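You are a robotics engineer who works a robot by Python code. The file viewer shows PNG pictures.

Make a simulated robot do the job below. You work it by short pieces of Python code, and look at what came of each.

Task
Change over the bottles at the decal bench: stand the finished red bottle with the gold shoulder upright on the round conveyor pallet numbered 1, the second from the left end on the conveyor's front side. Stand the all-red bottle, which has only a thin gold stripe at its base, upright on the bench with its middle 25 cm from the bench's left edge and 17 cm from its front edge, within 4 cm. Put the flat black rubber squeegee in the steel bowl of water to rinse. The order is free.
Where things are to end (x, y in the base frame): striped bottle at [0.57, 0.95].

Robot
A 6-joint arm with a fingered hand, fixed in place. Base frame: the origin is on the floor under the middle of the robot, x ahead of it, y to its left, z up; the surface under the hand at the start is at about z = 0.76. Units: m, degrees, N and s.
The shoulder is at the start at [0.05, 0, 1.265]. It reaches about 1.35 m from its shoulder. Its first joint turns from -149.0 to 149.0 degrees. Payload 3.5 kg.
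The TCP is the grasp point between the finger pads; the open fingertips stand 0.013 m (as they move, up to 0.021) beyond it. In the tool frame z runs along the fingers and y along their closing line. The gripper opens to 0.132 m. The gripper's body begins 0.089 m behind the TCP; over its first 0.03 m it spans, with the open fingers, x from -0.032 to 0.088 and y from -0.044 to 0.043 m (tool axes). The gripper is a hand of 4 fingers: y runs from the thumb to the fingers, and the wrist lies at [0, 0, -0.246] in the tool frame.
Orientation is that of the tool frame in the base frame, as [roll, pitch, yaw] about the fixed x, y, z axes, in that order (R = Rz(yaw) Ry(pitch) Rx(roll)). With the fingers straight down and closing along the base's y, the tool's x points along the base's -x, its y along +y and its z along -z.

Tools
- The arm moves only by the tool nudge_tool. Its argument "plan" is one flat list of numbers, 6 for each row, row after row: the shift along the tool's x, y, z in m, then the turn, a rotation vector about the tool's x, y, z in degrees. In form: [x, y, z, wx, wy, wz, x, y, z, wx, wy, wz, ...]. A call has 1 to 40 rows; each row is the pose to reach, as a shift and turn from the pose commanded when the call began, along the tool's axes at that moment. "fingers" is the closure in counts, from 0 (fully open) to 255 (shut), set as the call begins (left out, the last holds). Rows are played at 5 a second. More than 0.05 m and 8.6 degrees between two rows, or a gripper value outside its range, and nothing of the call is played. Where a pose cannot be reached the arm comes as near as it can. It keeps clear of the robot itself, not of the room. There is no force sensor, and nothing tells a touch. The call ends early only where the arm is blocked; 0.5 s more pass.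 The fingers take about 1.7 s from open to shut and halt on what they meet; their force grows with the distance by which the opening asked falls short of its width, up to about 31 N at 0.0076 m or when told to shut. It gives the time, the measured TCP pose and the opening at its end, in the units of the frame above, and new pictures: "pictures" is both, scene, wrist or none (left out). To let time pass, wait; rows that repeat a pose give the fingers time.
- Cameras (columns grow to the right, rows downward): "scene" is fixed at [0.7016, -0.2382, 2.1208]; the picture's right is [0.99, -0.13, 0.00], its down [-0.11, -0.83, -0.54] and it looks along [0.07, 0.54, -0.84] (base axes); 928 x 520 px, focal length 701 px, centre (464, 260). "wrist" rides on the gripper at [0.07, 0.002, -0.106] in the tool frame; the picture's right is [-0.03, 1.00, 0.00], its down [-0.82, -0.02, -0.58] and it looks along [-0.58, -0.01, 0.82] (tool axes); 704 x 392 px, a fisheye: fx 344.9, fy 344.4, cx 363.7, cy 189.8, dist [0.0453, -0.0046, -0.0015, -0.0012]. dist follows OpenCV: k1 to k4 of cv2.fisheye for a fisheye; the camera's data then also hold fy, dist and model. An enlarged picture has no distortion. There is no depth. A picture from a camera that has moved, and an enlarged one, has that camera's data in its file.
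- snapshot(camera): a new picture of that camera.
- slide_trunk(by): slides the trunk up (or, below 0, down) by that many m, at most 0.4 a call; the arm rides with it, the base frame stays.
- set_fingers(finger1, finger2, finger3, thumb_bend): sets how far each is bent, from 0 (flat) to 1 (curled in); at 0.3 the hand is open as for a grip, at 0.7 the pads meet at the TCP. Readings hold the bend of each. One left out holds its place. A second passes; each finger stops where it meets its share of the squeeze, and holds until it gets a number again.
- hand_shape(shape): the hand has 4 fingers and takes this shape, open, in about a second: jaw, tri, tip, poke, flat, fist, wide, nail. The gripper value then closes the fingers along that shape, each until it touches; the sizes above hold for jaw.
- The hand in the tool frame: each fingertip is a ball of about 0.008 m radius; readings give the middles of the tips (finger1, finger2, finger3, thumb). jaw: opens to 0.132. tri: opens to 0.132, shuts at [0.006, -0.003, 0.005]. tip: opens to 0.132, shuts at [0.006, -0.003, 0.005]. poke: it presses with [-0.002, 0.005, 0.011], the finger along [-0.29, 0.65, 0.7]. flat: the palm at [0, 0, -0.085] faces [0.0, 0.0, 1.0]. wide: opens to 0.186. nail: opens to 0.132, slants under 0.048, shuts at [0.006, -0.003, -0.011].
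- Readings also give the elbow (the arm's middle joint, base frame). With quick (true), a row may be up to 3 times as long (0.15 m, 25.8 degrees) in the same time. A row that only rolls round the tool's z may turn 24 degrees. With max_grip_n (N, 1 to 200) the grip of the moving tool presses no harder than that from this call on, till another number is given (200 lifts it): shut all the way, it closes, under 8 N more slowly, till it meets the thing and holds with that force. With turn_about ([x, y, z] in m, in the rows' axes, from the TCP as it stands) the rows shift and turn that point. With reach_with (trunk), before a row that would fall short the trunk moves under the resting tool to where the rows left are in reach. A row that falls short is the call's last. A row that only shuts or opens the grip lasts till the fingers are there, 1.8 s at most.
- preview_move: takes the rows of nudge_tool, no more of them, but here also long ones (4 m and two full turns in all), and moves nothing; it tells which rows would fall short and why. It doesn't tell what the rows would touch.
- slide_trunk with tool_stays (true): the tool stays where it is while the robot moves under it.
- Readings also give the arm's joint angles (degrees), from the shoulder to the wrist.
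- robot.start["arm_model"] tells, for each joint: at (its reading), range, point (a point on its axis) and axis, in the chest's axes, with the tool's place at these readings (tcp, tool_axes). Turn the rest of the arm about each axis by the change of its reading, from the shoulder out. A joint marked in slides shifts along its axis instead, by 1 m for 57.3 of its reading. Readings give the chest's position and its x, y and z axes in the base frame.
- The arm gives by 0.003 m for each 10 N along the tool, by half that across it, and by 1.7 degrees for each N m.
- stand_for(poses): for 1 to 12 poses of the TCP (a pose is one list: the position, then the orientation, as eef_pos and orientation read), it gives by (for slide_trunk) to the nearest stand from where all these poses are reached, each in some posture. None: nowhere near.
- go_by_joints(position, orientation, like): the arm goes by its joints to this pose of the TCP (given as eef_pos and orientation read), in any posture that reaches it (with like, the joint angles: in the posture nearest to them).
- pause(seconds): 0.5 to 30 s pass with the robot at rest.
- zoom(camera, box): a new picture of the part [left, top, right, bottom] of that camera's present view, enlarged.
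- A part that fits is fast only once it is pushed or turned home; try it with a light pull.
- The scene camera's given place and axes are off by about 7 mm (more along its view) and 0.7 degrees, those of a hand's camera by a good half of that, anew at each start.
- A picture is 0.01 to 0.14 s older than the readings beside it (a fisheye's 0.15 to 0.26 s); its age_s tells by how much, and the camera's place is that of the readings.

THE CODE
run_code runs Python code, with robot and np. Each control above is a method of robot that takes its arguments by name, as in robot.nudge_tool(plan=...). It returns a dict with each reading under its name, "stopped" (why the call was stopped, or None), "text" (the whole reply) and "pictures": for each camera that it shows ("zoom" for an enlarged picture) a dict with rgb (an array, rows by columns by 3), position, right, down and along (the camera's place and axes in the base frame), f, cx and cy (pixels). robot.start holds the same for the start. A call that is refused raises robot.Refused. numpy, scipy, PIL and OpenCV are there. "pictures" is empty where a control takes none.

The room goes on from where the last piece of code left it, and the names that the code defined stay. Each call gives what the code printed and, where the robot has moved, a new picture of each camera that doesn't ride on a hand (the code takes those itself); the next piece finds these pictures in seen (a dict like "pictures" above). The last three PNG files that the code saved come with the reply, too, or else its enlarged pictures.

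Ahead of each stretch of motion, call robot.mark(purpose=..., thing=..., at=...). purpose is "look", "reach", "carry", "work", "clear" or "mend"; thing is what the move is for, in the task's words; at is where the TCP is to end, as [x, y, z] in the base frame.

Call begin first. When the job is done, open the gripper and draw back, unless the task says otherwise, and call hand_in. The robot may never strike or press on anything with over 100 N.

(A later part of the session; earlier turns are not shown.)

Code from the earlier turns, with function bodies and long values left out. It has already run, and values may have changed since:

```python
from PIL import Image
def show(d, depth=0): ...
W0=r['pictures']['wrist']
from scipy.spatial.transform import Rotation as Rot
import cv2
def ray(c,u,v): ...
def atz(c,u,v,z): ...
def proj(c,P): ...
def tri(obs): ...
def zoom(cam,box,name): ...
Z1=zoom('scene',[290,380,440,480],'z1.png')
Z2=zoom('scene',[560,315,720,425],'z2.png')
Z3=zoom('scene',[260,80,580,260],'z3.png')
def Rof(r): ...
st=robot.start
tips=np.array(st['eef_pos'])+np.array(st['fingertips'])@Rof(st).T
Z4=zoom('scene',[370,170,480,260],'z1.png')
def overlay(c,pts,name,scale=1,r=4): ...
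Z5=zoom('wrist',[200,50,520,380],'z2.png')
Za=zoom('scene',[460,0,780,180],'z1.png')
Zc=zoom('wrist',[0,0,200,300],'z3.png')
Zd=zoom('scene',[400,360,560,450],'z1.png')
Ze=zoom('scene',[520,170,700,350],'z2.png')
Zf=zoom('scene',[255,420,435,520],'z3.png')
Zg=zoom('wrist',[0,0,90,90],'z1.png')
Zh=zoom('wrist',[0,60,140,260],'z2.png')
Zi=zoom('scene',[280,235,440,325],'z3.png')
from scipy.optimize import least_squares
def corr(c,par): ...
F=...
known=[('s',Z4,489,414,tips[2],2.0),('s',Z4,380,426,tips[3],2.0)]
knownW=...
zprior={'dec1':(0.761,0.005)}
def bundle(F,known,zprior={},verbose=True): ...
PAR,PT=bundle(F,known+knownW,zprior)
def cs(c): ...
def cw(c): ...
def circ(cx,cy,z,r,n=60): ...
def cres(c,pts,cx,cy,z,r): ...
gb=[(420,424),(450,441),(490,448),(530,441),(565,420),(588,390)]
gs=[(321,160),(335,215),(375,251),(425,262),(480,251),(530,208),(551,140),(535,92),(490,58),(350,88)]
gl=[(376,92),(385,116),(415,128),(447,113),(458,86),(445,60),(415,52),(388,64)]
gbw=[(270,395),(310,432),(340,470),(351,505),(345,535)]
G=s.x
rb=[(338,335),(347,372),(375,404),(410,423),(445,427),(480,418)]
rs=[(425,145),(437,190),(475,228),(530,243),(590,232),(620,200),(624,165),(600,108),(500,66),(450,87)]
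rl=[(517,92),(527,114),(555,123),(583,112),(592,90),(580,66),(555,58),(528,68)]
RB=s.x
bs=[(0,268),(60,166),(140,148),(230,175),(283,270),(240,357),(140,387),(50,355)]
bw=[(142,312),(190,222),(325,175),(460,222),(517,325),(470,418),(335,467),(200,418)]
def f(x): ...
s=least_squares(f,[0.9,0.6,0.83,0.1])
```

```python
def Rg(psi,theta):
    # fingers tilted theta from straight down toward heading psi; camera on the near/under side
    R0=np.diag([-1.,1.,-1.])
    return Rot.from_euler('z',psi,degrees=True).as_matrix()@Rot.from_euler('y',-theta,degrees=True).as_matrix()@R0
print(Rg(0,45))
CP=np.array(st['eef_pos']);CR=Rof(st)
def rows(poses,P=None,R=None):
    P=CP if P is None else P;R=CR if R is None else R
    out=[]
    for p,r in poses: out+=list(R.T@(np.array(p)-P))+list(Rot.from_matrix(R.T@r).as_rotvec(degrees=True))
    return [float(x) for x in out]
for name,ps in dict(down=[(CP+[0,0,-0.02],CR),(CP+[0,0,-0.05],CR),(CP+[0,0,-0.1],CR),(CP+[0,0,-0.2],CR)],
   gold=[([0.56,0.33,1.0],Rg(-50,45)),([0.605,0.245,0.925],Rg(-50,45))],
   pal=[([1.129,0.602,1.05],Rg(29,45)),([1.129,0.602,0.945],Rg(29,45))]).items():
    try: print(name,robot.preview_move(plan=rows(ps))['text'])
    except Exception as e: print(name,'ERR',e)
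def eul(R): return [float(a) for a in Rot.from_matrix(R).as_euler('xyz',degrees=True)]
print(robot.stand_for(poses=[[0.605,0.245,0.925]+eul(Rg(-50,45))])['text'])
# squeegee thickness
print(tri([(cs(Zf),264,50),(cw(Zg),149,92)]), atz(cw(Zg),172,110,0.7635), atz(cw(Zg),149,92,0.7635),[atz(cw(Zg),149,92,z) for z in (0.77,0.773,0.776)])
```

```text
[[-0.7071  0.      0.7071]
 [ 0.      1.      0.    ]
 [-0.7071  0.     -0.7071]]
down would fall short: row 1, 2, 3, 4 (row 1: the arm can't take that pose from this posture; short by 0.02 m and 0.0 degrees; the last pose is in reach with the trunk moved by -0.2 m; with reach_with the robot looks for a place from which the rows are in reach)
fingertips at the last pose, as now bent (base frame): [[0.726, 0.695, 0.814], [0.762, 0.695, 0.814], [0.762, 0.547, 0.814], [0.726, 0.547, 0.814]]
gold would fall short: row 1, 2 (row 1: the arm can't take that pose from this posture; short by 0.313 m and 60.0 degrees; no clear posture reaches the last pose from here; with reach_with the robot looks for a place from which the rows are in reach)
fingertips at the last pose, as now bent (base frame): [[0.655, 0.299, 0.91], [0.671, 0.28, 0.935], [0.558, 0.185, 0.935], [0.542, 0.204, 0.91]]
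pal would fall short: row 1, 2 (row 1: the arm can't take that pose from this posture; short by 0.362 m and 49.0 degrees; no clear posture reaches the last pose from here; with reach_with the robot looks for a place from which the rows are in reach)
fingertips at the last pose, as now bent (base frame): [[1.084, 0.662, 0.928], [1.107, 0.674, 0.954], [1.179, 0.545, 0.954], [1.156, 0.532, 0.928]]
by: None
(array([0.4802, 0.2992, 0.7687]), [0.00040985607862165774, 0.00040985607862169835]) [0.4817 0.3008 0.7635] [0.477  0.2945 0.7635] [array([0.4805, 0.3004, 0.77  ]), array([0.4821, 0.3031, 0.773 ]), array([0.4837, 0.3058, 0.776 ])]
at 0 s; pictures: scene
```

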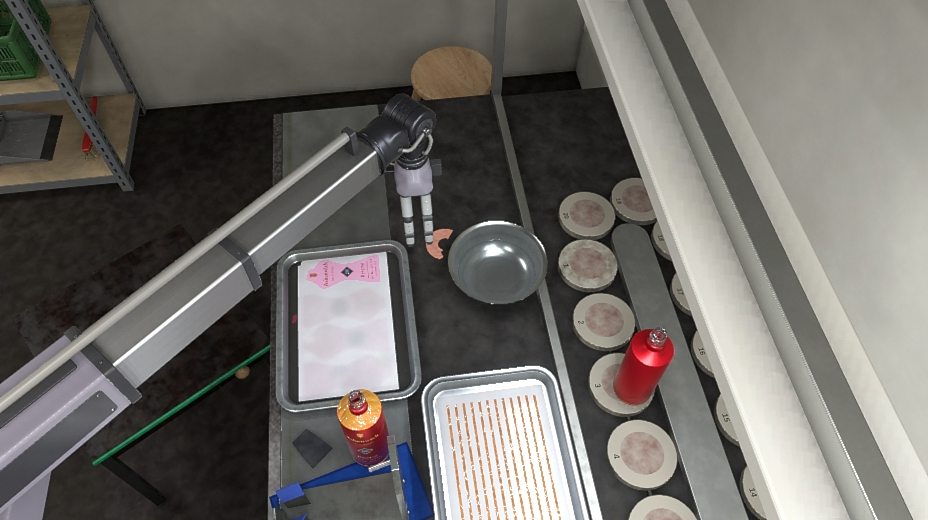

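```python
L=0.2464
def zfor(th,chest=1.2653): return chest-L*np.cos(np.radians(th))
def interp(a,b,n): return [np.array(a)+(np.array(b)-np.array(a))*k/n for k in range(1,n+1)]
def P4(v,chest=1.2653): return (np.array([v[0],v[1],zfor(v[3],chest)]),Rg(v[2],v[3]))
s0=[CP[0],CP[1],0,0]
for name,tgt in dict(gold=[0.605,0.245,-50,45],gold2=[0.605,0.245,-40,40],pal=[1.129,0.602,29,40],pal2=[1.129,0.602,29,45],red=[1.145,0.291,15,40],tgt=[0.57,0.95,60,40],sq=[0.485,0.265,45,0],sq2=[0.485,0.265,-45,0]).items():
    try: print(name,robot.preview_move(plan=rows([P4(v) for v in interp(s0,tgt,12)]))['text'])
    except Exception as e: print(name,'ERR',e)
for z in (0.92,0.925,0.93,zfor(45)-0.15,zfor(45)-0.2,zfor(45)-0.166):
    print(z,robot.stand_for(poses=[[0.605,0.245,float(z)]+eul(Rg(-50,45))])['text'])
print([m for m in dir(robot) if not m.startswith('_')])
```

```text
gold every row is in reach
fingertips at the last pose, as now bent (base frame): [[0.655, 0.299, 1.076], [0.672, 0.28, 1.101], [0.558, 0.185, 1.102], [0.542, 0.204, 1.076]]
gold2 every row is in reach
fingertips at the last pose, as now bent (base frame): [[0.644, 0.308, 1.062], [0.665, 0.291, 1.085], [0.57, 0.177, 1.086], [0.549, 0.195, 1.062]]
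pal every row is in reach
fingertips at the last pose, as now bent (base frame): [[1.083, 0.661, 1.061], [1.108, 0.675, 1.084], [1.179, 0.545, 1.084], [1.155, 0.532, 1.061]]
pal2 every row is in reach
fingertips at the last pose, as now bent (base frame): [[1.085, 0.662, 1.074], [1.107, 0.675, 1.1], [1.179, 0.545, 1.1], [1.156, 0.533, 1.074]]
red every row is in reach
fingertips at the last pose, as now bent (base frame): [[1.115, 0.36, 1.061], [1.142, 0.367, 1.084], [1.18, 0.224, 1.084], [1.154, 0.217, 1.061]]
tgt every row is in reach
fingertips at the last pose, as now bent (base frame): [[0.5, 0.978, 1.061], [0.514, 1.002, 1.084], [0.642, 0.928, 1.084], [0.628, 0.904, 1.061]]
sq every row is in reach
fingertips at the last pose, as now bent (base frame): [[0.419, 0.304, 1.015], [0.445, 0.33, 1.015], [0.55, 0.225, 1.015], [0.524, 0.2, 1.015]]
sq2 every row is in reach
fingertips at the last pose, as now bent (base frame): [[0.524, 0.33, 1.015], [0.55, 0.304, 1.015], [0.445, 0.2, 1.015], [0.419, 0.225, 1.015]]
0.92 by: None
0.925 by: None
0.93 by: None
0.9410688891156348 by: None
0.8910688891156349 by: -0.2
0.9250688891156348 by: None
['Refused', 'start']
at 0 s; pictures: scene
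```

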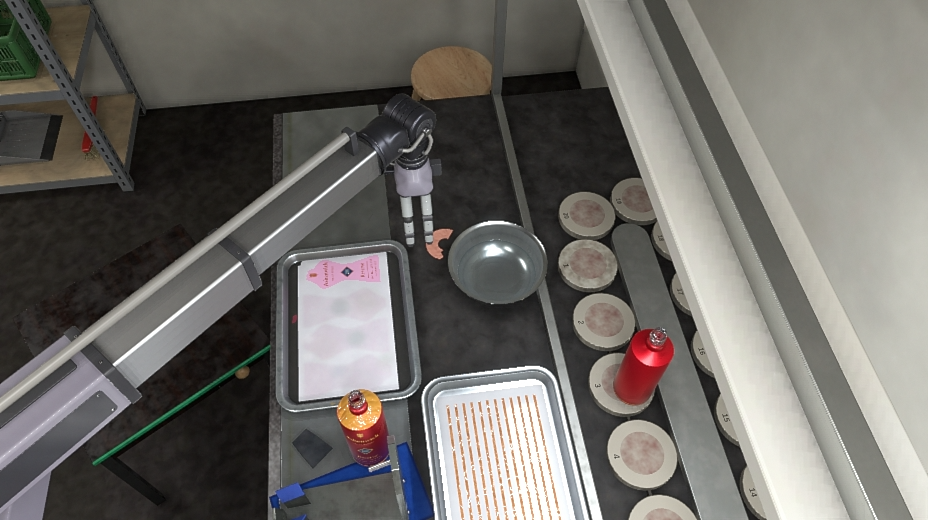

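```python
from scipy.interpolate import PchipInterpolator, CubicSpline
CHEST=1.2653; CUR=np.array([0.744,0.621,0.,0.])   # x, y, heading, tilt
def brief(r):
    print({k:r.get(k) for k in ('t','eef_pos','orientation','grip_width','bend','joint angles','chest position','stopped')})
def path4(wps,step=0.044,rot=7.5,nmin=2):
    W=np.array([CUR]+[np.array(w,float) for w in wps])
    d=np.r_[0,np.cumsum([max(np.hypot(*(b-a)[:2])/step,np.hypot(*(b-a)[2:])/rot,1e-6) for a,b in zip(W[:-1],W[1:])])]
    f=CubicSpline(d/d[-1],W,bc_type='natural') if len(W)>2 else (lambda s:W[0]+np.outer(s,W[1]-W[0]))
    for n in range(nmin,41):
        t=np.linspace(0,1,2001);ramp=min(0.5,3.0/n)
        v=np.minimum(1,np.minimum(t,1-t)/ramp);v=0.5-0.5*np.cos(np.pi*v);S=np.cumsum(v);S=(S-S[0])/(S[-1]-S[0])
        V=f(np.interp(np.arange(n+1)/n,t,S));ps=[P4(v,CHEST) for v in V]
        ok=all(np.linalg.norm(a[0]-b[0])<=step and np.degrees(Rot.from_matrix(a[1].T@b[1]).magnitude())<=rot for a,b in zip(ps[:-1],ps[1:]))
        if ok: return V[1:],rows(ps[1:],*ps[0])
    raise ValueError('too long')
def go(wps,step=0.044,rot=7.5,nmin=2,**kw):
    global CUR,LAST
    V,plan=path4(wps,step,rot,nmin)
    pv=robot.preview_move(plan=plan)['text']
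    if not pv.startswith('every row'): print(pv); raise RuntimeError('not in reach')
    r=robot.nudge_tool(plan=plan,**kw);CUR=V[-1].copy();LAST=r
    print(len(V),'rows; aim',P4(CUR,CHEST)[0],np.round(eul(P4(CUR,CHEST)[1]),1));brief(r);return r
def slide(by):
    global CHEST,LAST
    r=robot.slide_trunk(by=float(by));CHEST+=by;LAST=r;print('aim z',zfor(CUR[3],CHEST));brief(r);return r
def snap(cam,name=None,scale=2):
    c=robot.snapshot(camera=cam)['pictures'][cam]
    if name: Image.fromarray(cv2.resize(c['rgb'],None,fx=scale,fy=scale,interpolation=cv2.INTER_CUBIC)).save(name)
    return c
robot.mark(purpose='reach',thing='finished red bottle with the gold shoulder',at=[0.605,0.245,0.922])
r=go([[0.605,0.245,-55,45]])
W1=snap('wrist')
overlay(cw(W1),np.r_[circ(G[0],G[1],G[3],G[2]),circ(G[0],G[1],G[4],G[5],20)],'w1.png',2,r=1)
```

```text
13 rows; aim [0.605  0.245  1.0911] [180.  45. 125.]
{'t': 3.0, 'eef_pos': [0.6039, 0.2466, 1.0918], 'orientation': [-180.0, 45.0, 125.1], 'grip_width': 0.1322, 'bend': [0.3, 0.3, 0.3, 0.3], 'joint angles': [-40.5, 0.0, 2.2, 4.5, -44.9, -93.8, 3.8], 'chest position': [-0.0006, -0.0009, 1.266], 'stopped': None}
at 3 s; pictures: scene, w1.png
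```

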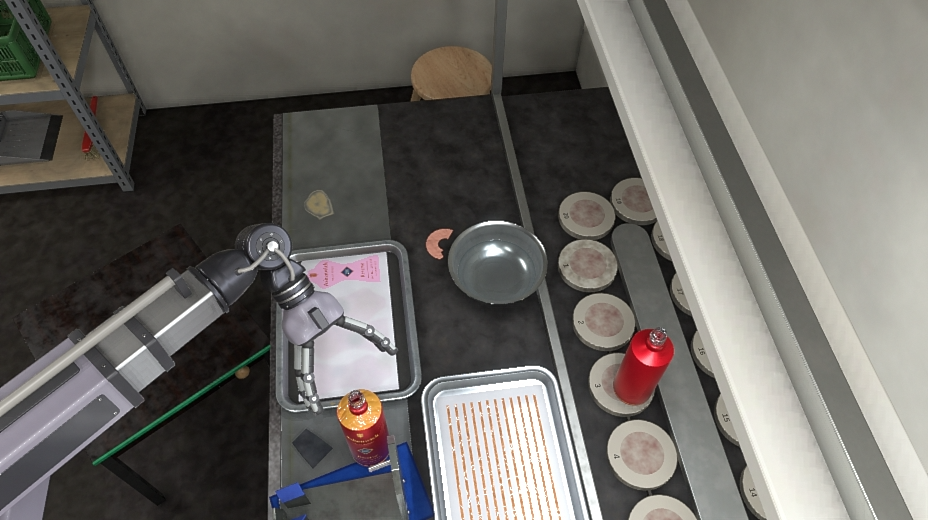

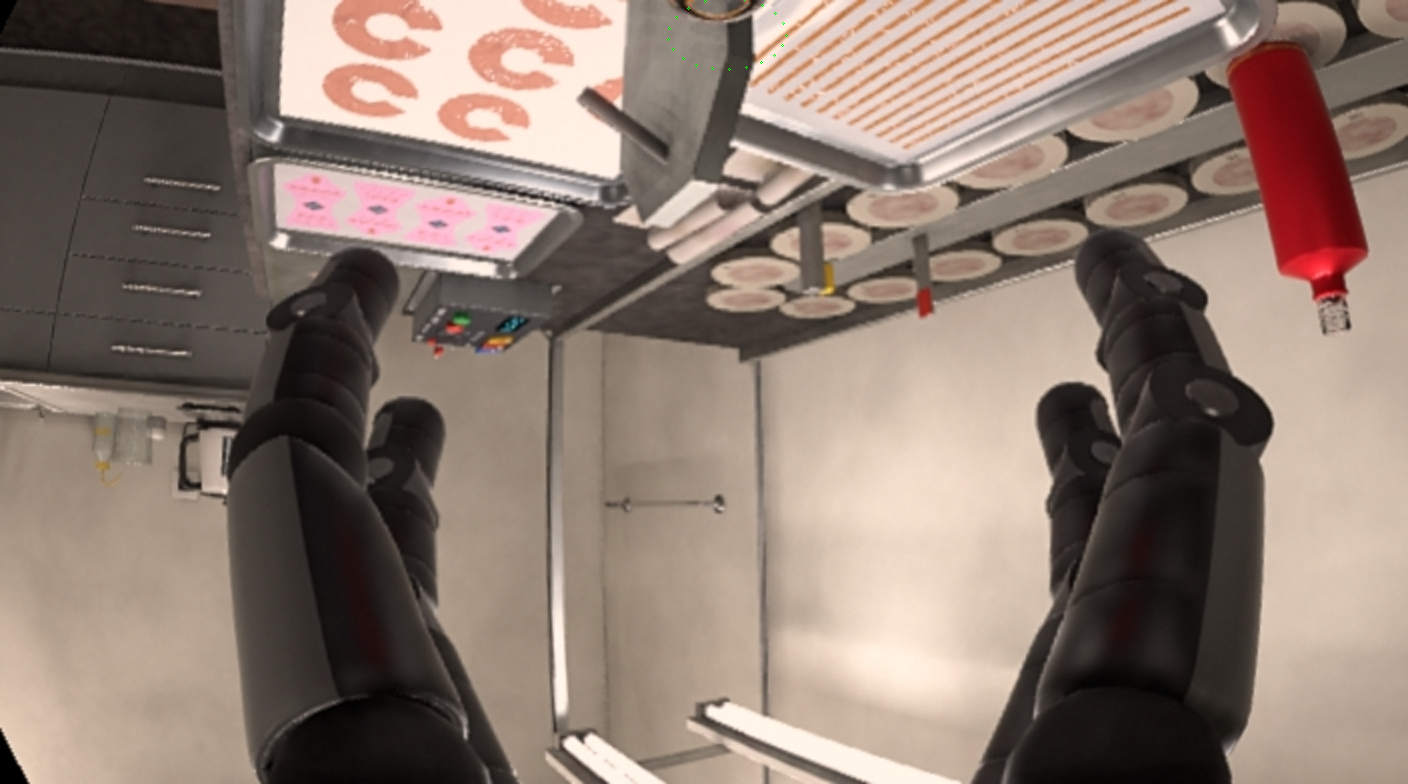

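```python
W1=snap('wrist')
Zj=zoom('wrist',[240,0,480,130],'z1.png'); print({k:v for k,v in Zj.items() if k!='rgb'})
Zk=zoom('wrist',[580,0,704,180],'z2.png')
Zl=zoom('scene',[280,300,440,430],'z3.png')
```

```text
{'position': array([0.5343, 0.3481, 1.1163]), 'right': array([0.828 , 0.5604, 0.0166]), 'down': array([ 0.0816, -0.1496,  0.9854]), 'along': array([ 0.5547, -0.8146, -0.1697]), 'f': 884.8, 'cx': 363.5, 'cy': 708.8, 'age_s': 0.192}
at 3 s; pictures: z1.png, z2.png, z3.png
```

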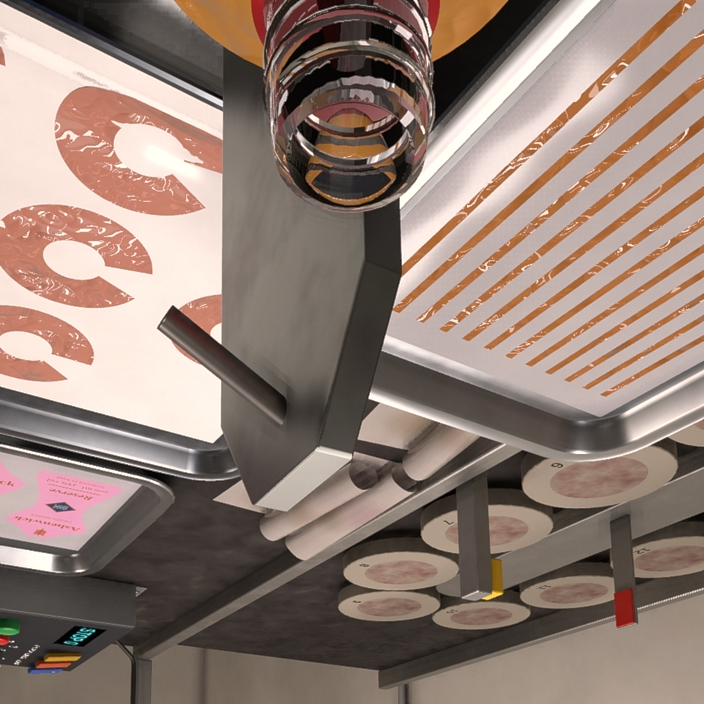

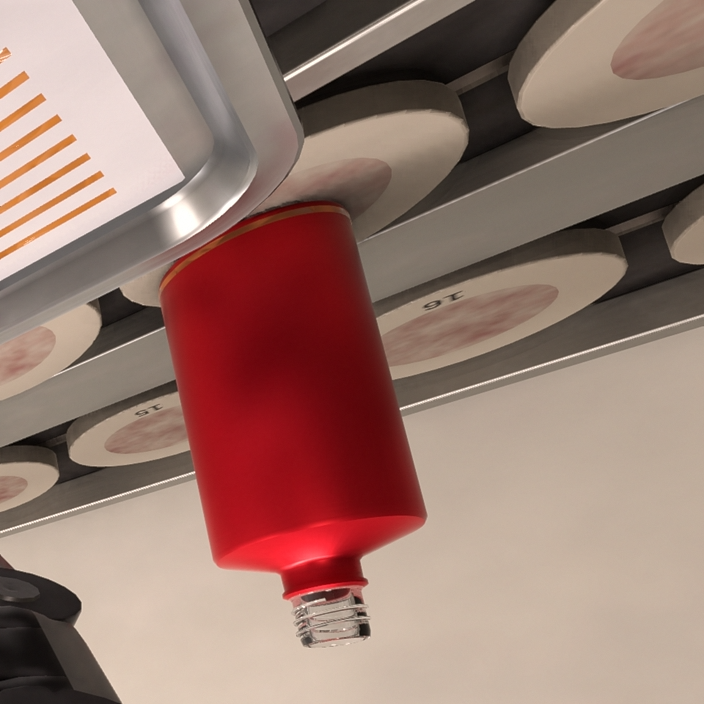

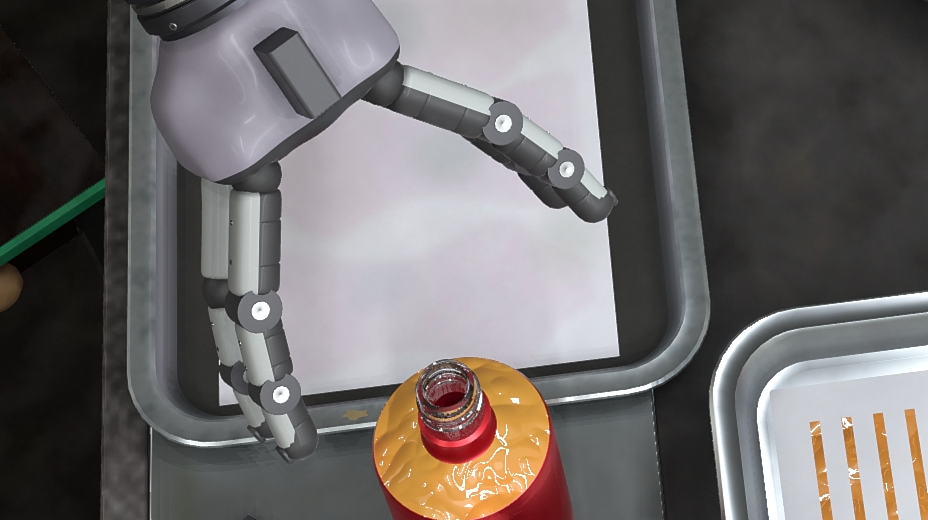

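```python
r1=robot.snapshot(camera='scene')
tips1=np.array(LAST['eef_pos'])+np.array(LAST['fingertips'])@Rof(LAST).T
print(tips1, proj(cs(Zl),tips1))
for n,o in dict(lip=[(cs(Z1),417,89),(cw(Zj),349,152)],rodtip=[(cs(Zf),592,259),(cw(Zj),166,319)],rodroot=[(cs(Zf),697,224),(cw(Zj),284,408)],
  topN=[(cs(Zf),700,86),(cw(Zj),337,449)],topF=[(cs(Zf),702,125),(cw(Zj),272,510)],knee=[(cs(Zf),722,262),(cw(Zj),383,268)],
  redlip=[(cs(Z2),555,89),(cw(Zk),336,641)],n16=[(cs(Z2),755,172),(cw(Zk),445,301)],str12=[(cs(Zd),776,198),(cw(Zk),114,192)]).items(): print(n,tri(o))
gsw=[(177,2),(222,47),(470,33),(509,2)]
glw=[(274,150),(297,193),(350,210),(403,192),(426,145)]
def f(x): return np.array(cres(cs(Z1),gs,x[0],x[1],x[3],x[2])+cres(cs(Z1),gl,x[0],x[1],x[4],x[5])+cres(cw(Zj),gsw,x[0],x[1],x[3],x[2])+cres(cw(Zj),glw,x[0],x[1],x[4],x[5])+cres(cw(Zg),gbw,x[0],x[1],0.764,x[2])+cres(cs(Z1),gb,x[0],x[1],0.764,x[2]))
s=least_squares(f,G);print('gold',s.x,np.round(s.fun*1000,1));G=s.x
overlay(cw(Zk),np.r_[circ(RB[0],RB[1],0.782,RB[2]),circ(RB[0],RB[1],RB[3],RB[2]),circ(RB[0],RB[1],RB[4],RB[5],20)],'z2.png',r=1)
overlay(cw(Zj),np.r_[circ(G[0],G[1],G[3],G[2]),circ(G[0],G[1],G[4],G[5],20)],'z1.png',r=1)
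```

```text
[[0.6599 0.2974 1.0756]
 [0.6737 0.2754 1.1014]
 [0.5527 0.1909 1.1006]
 [0.5382 0.2121 1.0751]] [[556.8736 197.0907]
 [590.2654 212.9461]
 [291.5154 452.1314]
 [263.2845 430.1185]]
lip (array([0.6027, 0.249 , 1.0056]), [0.001774715478963969, 0.0017747154789641366])
rodtip (array([0.6152, 0.1365, 0.9669]), [0.0009841233922957219, 0.000984123392295722])
rodroot (array([0.6508, 0.1378, 0.9837]), [0.0003570177318087285, 0.0003570177318085843])
topN (array([0.653 , 0.1706, 1.0104]), [0.004575006357820396, 0.0045750063578202495])
topF (array([0.649 , 0.1519, 1.0221]), [0.009085719087965237, 0.009085719087965094])
knee (array([0.6662, 0.1468, 0.9357]), [0.012273896051072243, 0.01227389605107242])
redlip (array([1.1419, 0.2879, 1.0213]), [0.001383622089265839, 0.0013836220892657232])
n16 (array([1.3126, 0.3482, 0.7836]), [0.0016708759261682103, 0.0016708759261680182])
str12 (array([0.9304, 0.2764, 0.8446]), [0.0024033939233787144, 0.002403393923378764])
gold [0.6047 0.2463 0.0378 0.9534 1.0161 0.0131] [ 1.1 -0.1 -1.3 -2.3 -2.  -1.5  0.6  1.8  1.8  2.9 -0.5  0.3  1.   1.
  0.6 -0.4 -1.2 -0.9  0.5  0.4 -4.1 -3.   7.2 -0.6 -8.6 -3.4  5.6 -0.5
 -2.4 -0.  -0.1  1.7  0.7  0.2  0.3  1.1  2.   2.3]
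at 3 s; pictures: z2.png, z1.png
```

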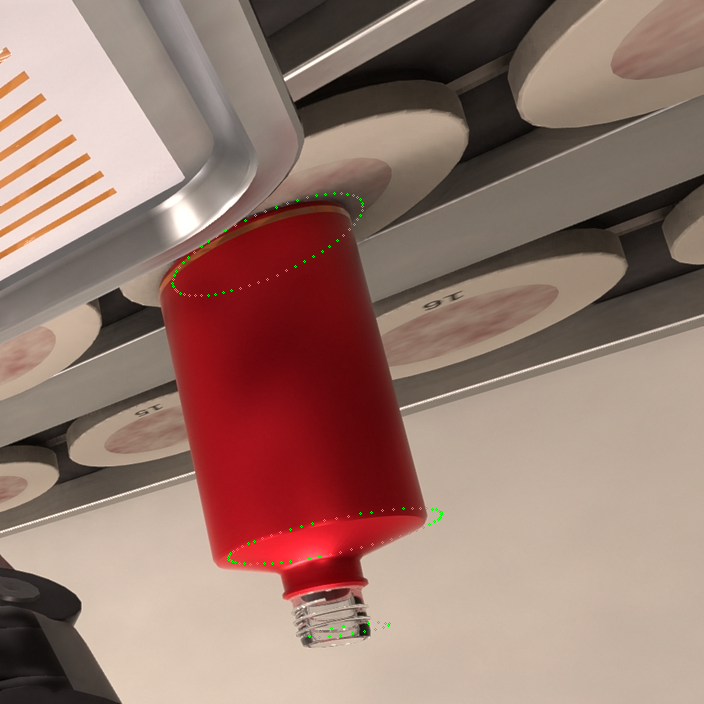

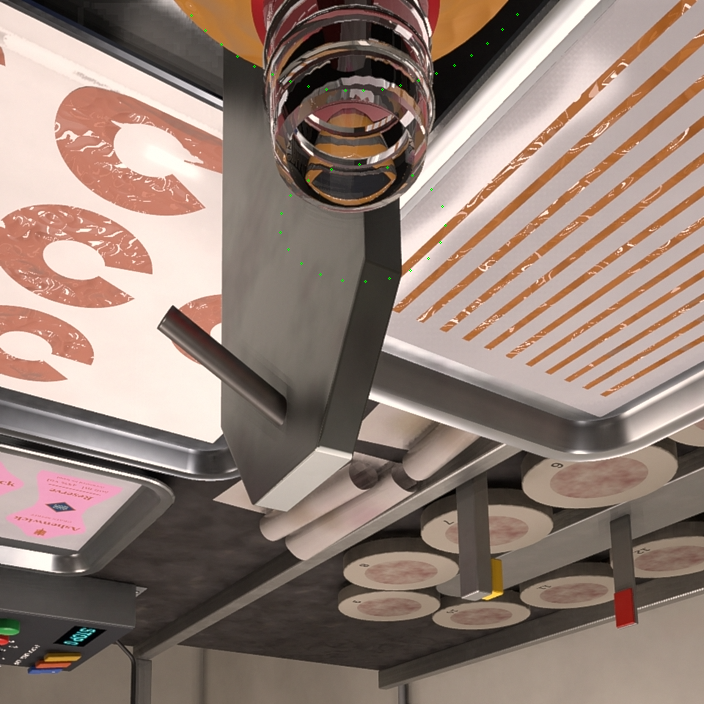

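```python
r=slide(-0.178)
W2=snap('wrist','w1.png')
Zm=zoom('scene',[270,340,450,470],'z1.png')
```

```text
aim z 0.9130688891156349
{'t': 5.5, 'eef_pos': [0.6047, 0.2463, 0.9147], 'orientation': [-179.9, 45.2, 125.2], 'grip_width': 0.1322, 'bend': [0.3, 0.3, 0.3, 0.3], 'joint angles': [-40.5, 0.0, 2.2, 4.5, -45.0, -93.9, 3.8], 'chest position': [-0.0003, -0.0006, 1.088], 'stopped': None}
at 6 s; pictures: scene, w1.png, z1.png
```

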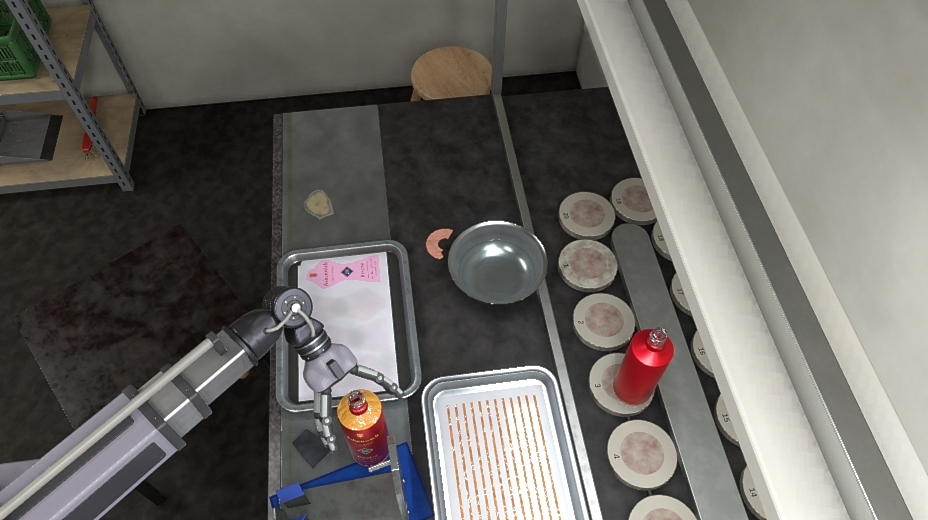

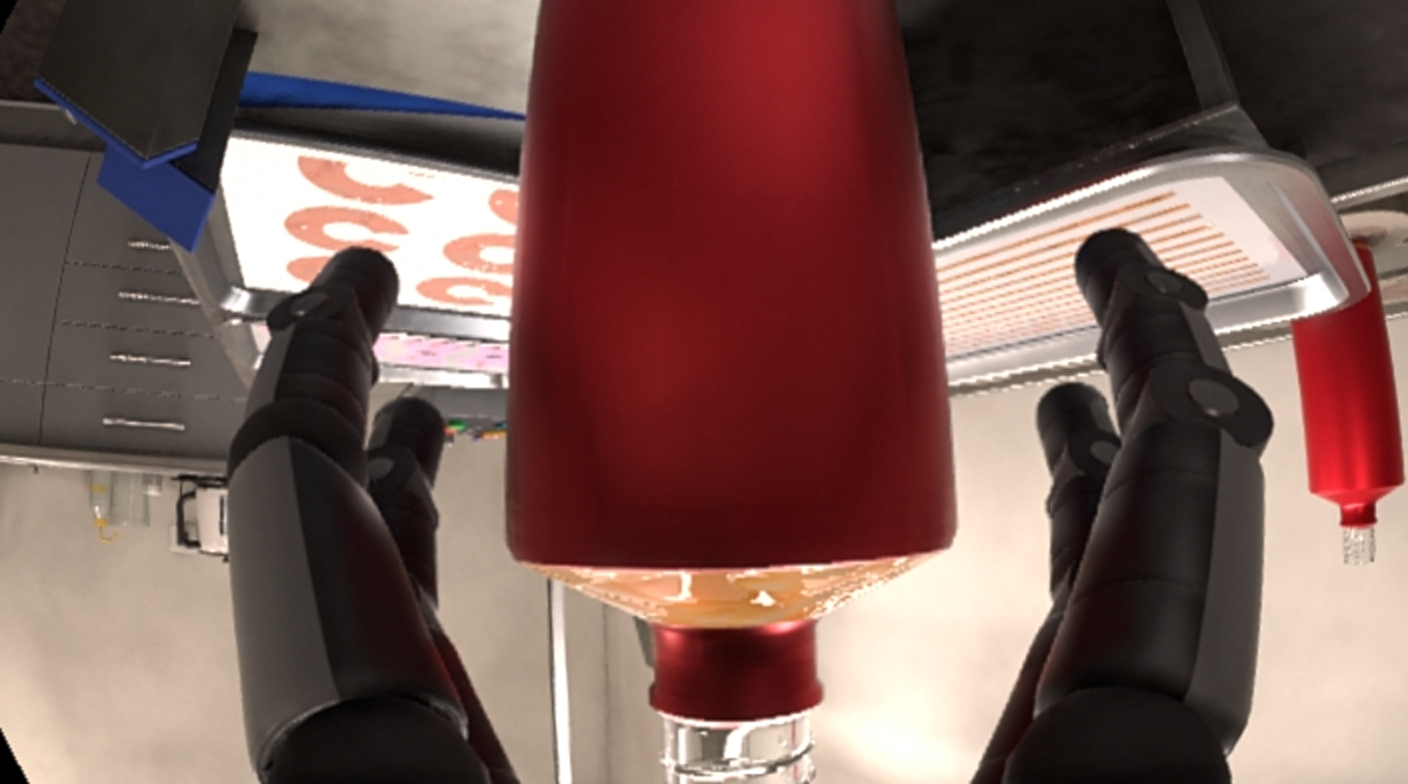

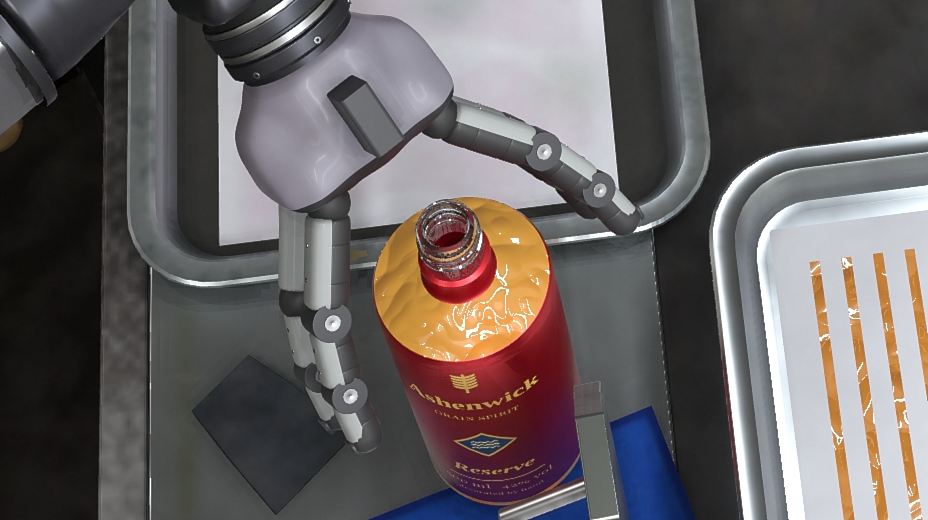

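```python
def grip(n,rowsn=1,**kw):
    global LAST
    r=robot.nudge_tool(plan=[0.0]*6*rowsn,fingers=n,**kw);LAST=r;brief(r);print(r['fingertips']);return r
r=grip(255,max_grip_n=30)
W3=snap('wrist','w1.png')
Zm=zoom('scene',[270,340,450,470],'z1.png')
```

```text
{'t': 8.4, 'eef_pos': [0.6049, 0.2466, 0.9145], 'orientation': [-179.9, 45.2, 125.2], 'grip_width': 0.0741, 'bend': [0.49, 0.5, 0.47, 0.46], 'joint angles': [-40.5, 0.0, 2.2, 4.5, -44.9, -93.8, 3.8], 'chest position': [-0.0002, -0.0006, 1.088], 'stopped': None}
[[0.017, 0.0429, 0.0053], [-0.0178, 0.0396, 0.0057], [-0.0177, -0.0448, 0.0048], [0.018, -0.0482, 0.0056]]
at 8 s; pictures: scene, w1.png, z1.png
```

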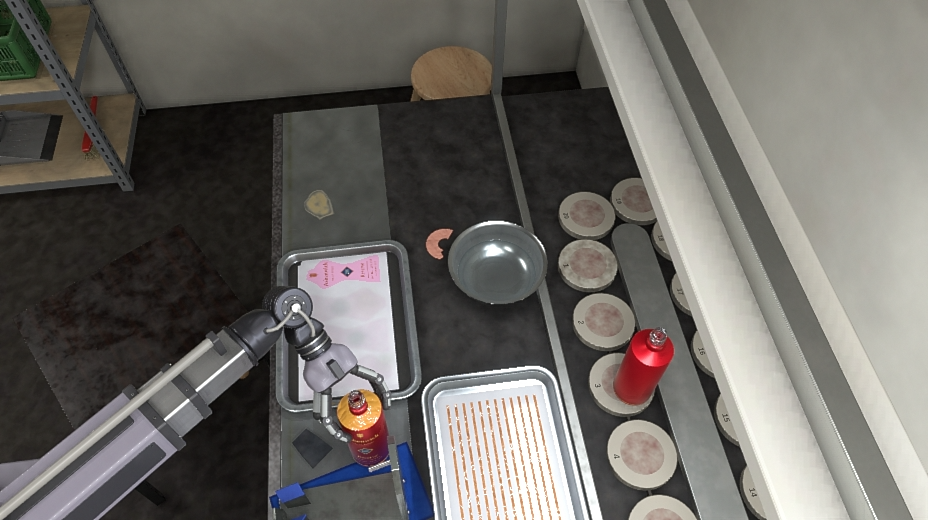

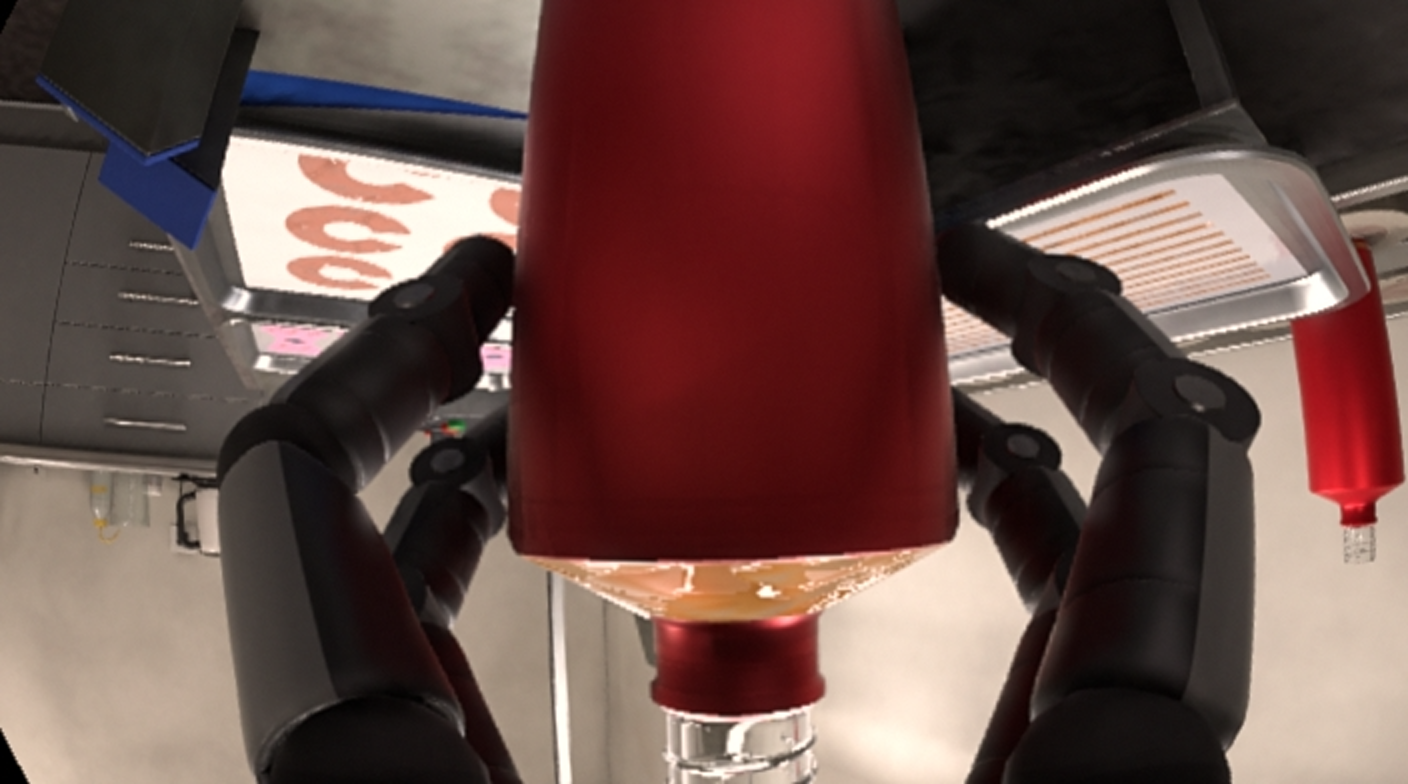

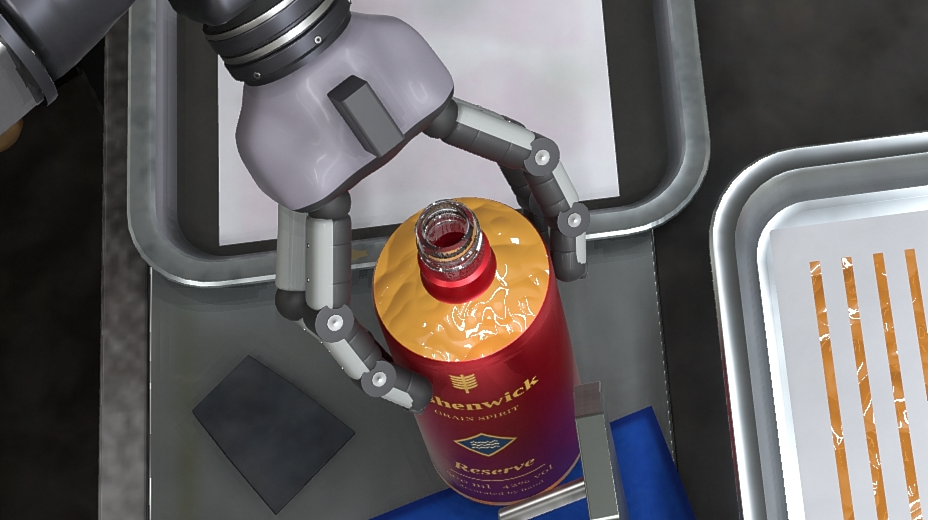

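```python
robot.mark(purpose='carry',thing='finished red bottle with the gold shoulder',at=[1.128,0.602,0.933])
ZG0=LAST['eef_pos'][2]
r=slide(0.135);print(r['fingertips'])
W4=snap('wrist','w1.png')
Zn=zoom('scene',[270,290,450,480],'z1.png')
```

```text
aim z 1.048068889115635
{'t': 10.5, 'eef_pos': [0.6046, 0.2466, 1.0482], 'orientation': [-179.8, 45.0, 125.2], 'grip_width': 0.0667, 'bend': [0.5, 0.53, 0.51, 0.48], 'joint angles': [-40.6, 0.0, 2.3, 4.5, -44.9, -93.8, 3.8], 'chest position': [0.0009, 0.0011, 1.2231], 'stopped': None}
[[0.018, 0.0425, 0.0045], [-0.018, 0.0356, 0.0043], [-0.0184, -0.0391, 0.0048], [0.0187, -0.0448, 0.0051]]
at 10 s; pictures: scene, w1.png, z1.png
```

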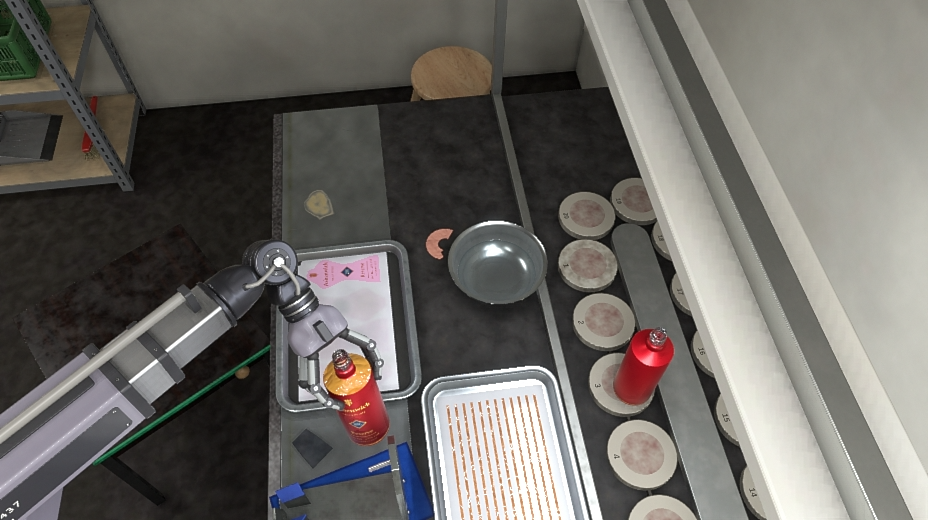

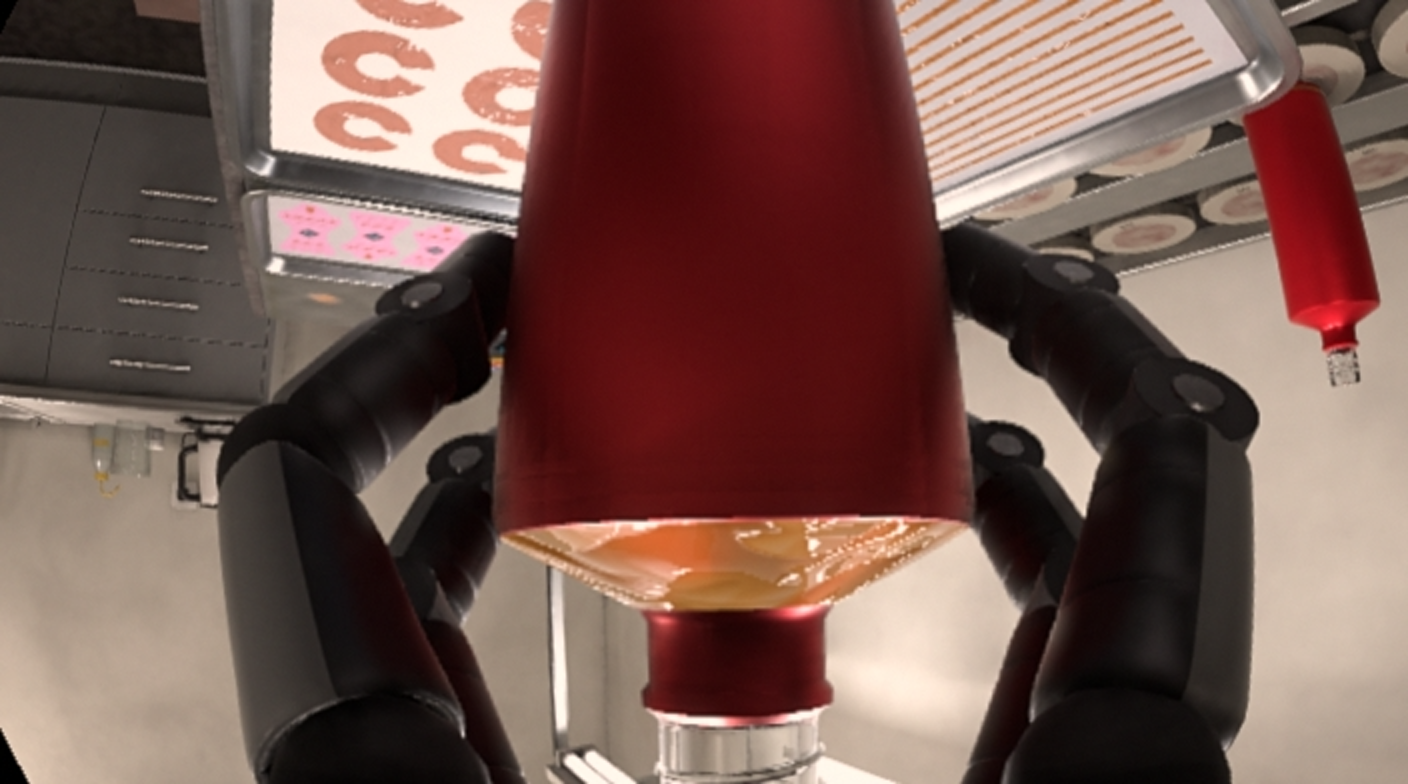

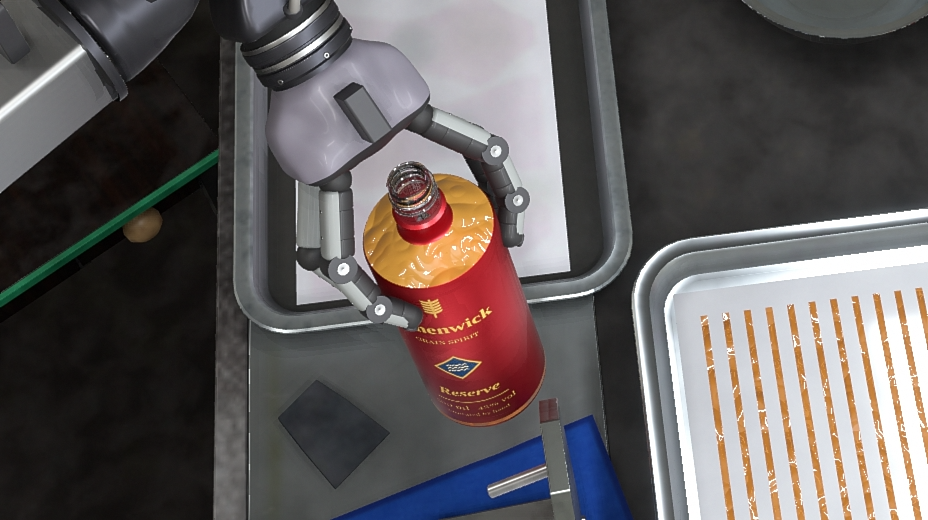

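```python
W5=snap('wrist','w1.png')
Zo=zoom('scene',[300,340,440,450],'z1.png')
Zp=zoom('wrist',[200,0,530,392],'z2.png');print({k:v for k,v in Zp.items() if k!='rgb'})
print(np.abs(W5['rgb'].astype(int)-W4['rgb']).mean())
```

```text
{'position': array([0.5344, 0.35  , 1.0757]), 'right': array([0.8271, 0.5619, 0.0178]), 'down': array([ 0.0803, -0.1495,  0.9855]), 'along': array([ 0.5564, -0.8136, -0.1687]), 'f': 516.0, 'cx': 349.2, 'cy': 338.0, 'age_s': 0.187}
11.166740346706865
at 10 s; pictures: w1.png, z1.png, z2.png
```

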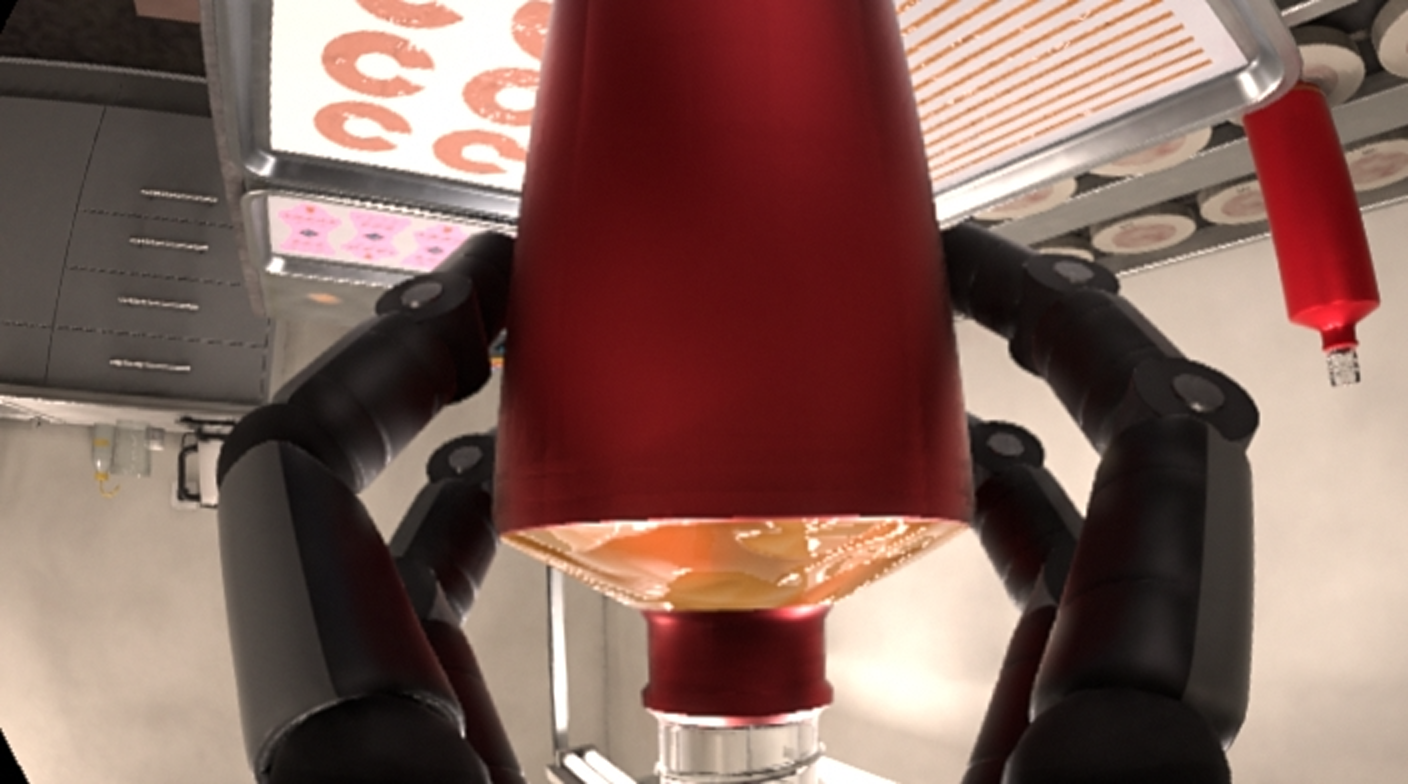

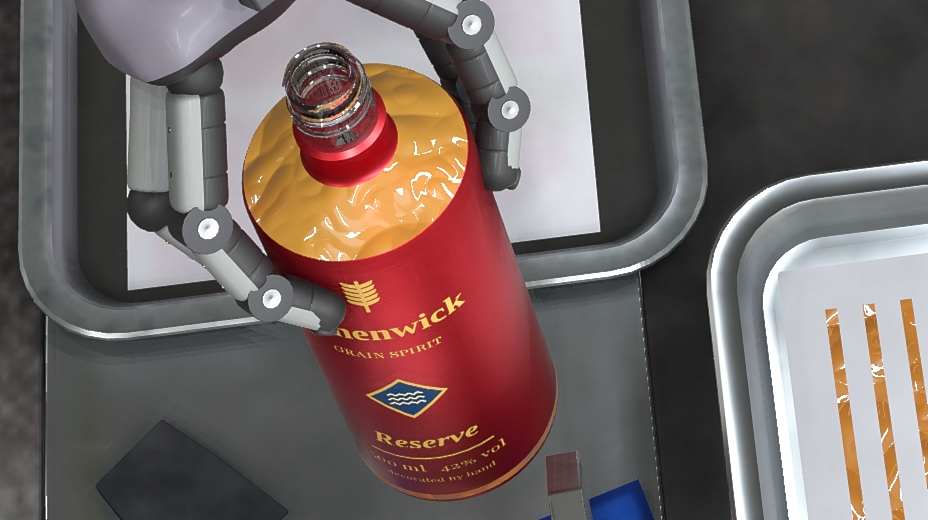

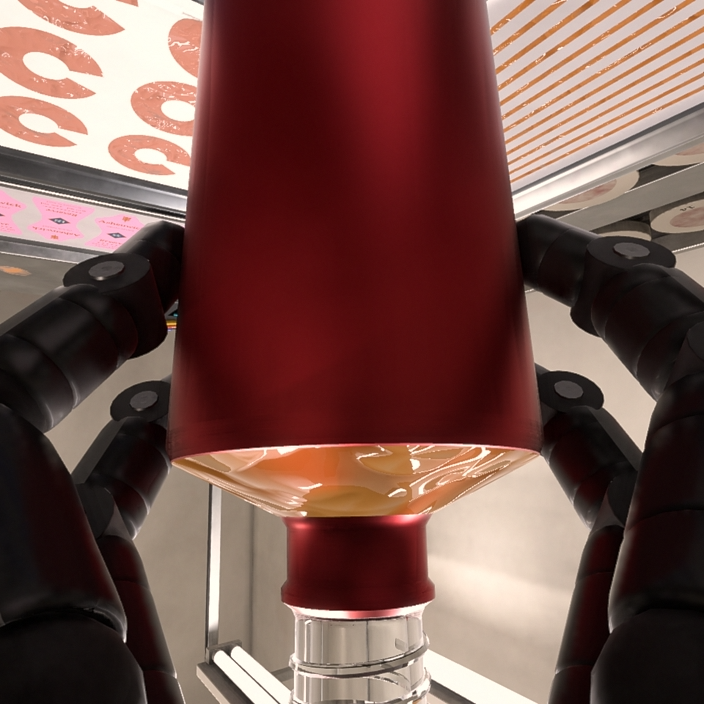

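```python
def axisv(a,b): v=np.array([np.tan(a),np.tan(b),1.]);return v/np.linalg.norm(v)
def ringres(c,pts,C,ax,r):
    out=[]
    e1=np.cross(ax,[0,1,0]);e1/=np.linalg.norm(e1);e2=np.cross(ax,e1)
    a=np.linspace(0,2*np.pi,1441);Q=C+r*(np.outer(np.cos(a),e1)+np.outer(np.sin(a),e2))-c['position']
    for u,v in pts:
        d=ray(c,u,v);X=np.cross(Q,d)
        A,B=X[:-1],X[1:];t=np.clip(-np.sum(A*(B-A),1)/np.sum((B-A)**2,1),0,1)
        out.append(np.min(np.linalg.norm(A+t[:,None]*(B-A),axis=1)))
    return out
def silres(c,pts,C,ax,r):
    out=[]
    for u,v in pts:
        d=ray(c,u,v);n=np.cross(d,ax);n/=np.linalg.norm(n);out.append(abs(n@(C-c['position']))-r)
    return out
def fitbottle(obs,x0,free_shape=False,shape=None):
    def f(x):
        r,hs,hl,rl_=x[5:9] if free_shape else shape
        ax=axisv(x[3],x[4]) if not free_shape else np.array([0,0,1.]);B=x[:3].copy();o=[]
        if free_shape: o+=[x[3],x[4],(x[2]-0.7635)*5]
        for kind,c,pts in obs:
            if kind=='sil': o+=silres(c,pts,B,ax,r)
            else: o+=ringres(c,pts,B+ax*{'base':0.002,'sh':hs,'lip':hl}[kind],ax,rl_ if kind=='lip' else r)
        return np.array(o)*1000
    s=least_squares(f,x0,x_scale=0.01);print(np.round(s.fun,1));return s.x
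h=lambda L_:[(u/2,v/2) for u,v in L_]
obs0=[('base',cs(Z1),gb),('sh',cs(Z1),gs),('lip',cs(Z1),gl),('lip',cw(Zj),glw),('base',cw(Zg),gbw),
 ('sil',cw(W2),h([(537,5),(518,200),(507,500),(895,5),(930,200),(957,500)])),('sh',cw(W2),h([(530,563),(620,569),(740,568),(860,560),(935,551)]))]
x=fitbottle(obs0,[0.603,0.248,0.7635,0,0,0.038,0.184,0.241,0.013],True);print(x);SH=x[5:9];G0=x[:3]
obs1=[('base',cs(Zo),[(385,480),(410,496),(445,500),(490,489),(530,458),(553,415)]),
 ('sh',cs(Zo),[(243,180),(258,226),(295,255),(340,261),(400,246),(450,205),(469,145),(450,90),(400,66),(265,115)]),
 ('lip',cs(Zo),[(284,84),(295,107),(322,113),(352,98),(362,74),(350,50),(325,43),(295,55)]),
 ('sil',cw(Zp),[(204,5),(188,200),(169,440),(487,5),(511,200),(541,430)]),
 ('sh',cw(Zp),[(190,453),(270,447),(360,444),(450,444),(525,447)])]
x=fitbottle(obs1,[0.62,0.23,0.9,-0.07,0.1],shape=SH);ax=axisv(x[3],x[4]);print(x,'tilt',np.degrees(np.arccos(ax[2])),'heading of lean',np.degrees(np.arctan2(ax[1],ax[0])))
Rm=Rof(LAST);Pm=np.array(LAST['eef_pos']);print('base in tool',Rm.T@(x[:3]-Pm),'axis in tool',Rm.T@ax)
```

```text
[-0.  -0.   0.   0.6  0.7  1.3  2.3  3.1  3.1  0.1  1.3  2.4  3.1  2.6
  1.9  0.1  1.3  1.1  1.7  0.4  0.7  1.1  0.5  0.8  1.7  1.8  1.6  1.4
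  0.2  1.5  2.7  2.3  2.4  3.2  0.8  0.5  1.3  1.7  1.4  1.2 -2.  -0.7
 -0.2  0.2  0.8  1.1  1.2  1. ]
[ 0.604   0.2479  0.7635 -0.     -0.      0.0388  0.1858  0.2425  0.0128]
[ 1.   0.   0.1  0.1  0.2  0.7  0.3  0.5  0.7  1.6  1.6  0.8  0.2  1.6
  0.5  0.4  0.6  0.7  1.2  1.3  0.7  0.1  0.3  0.1  0.7  1.   1.1 -0.8
 -1.1 -0.9  0.5  0.2  0.1  0.   0. ]
[ 0.6122  0.2381  0.898  -0.0688  0.103 ] tilt 7.080524542900088 heading of lean 123.7138842555147
base in tool [0.0982 0.0017 0.1142] axis in tool [-0.6146  0.0004 -0.7889]
at 10 s; pictures: none, as the robot has not moved
```

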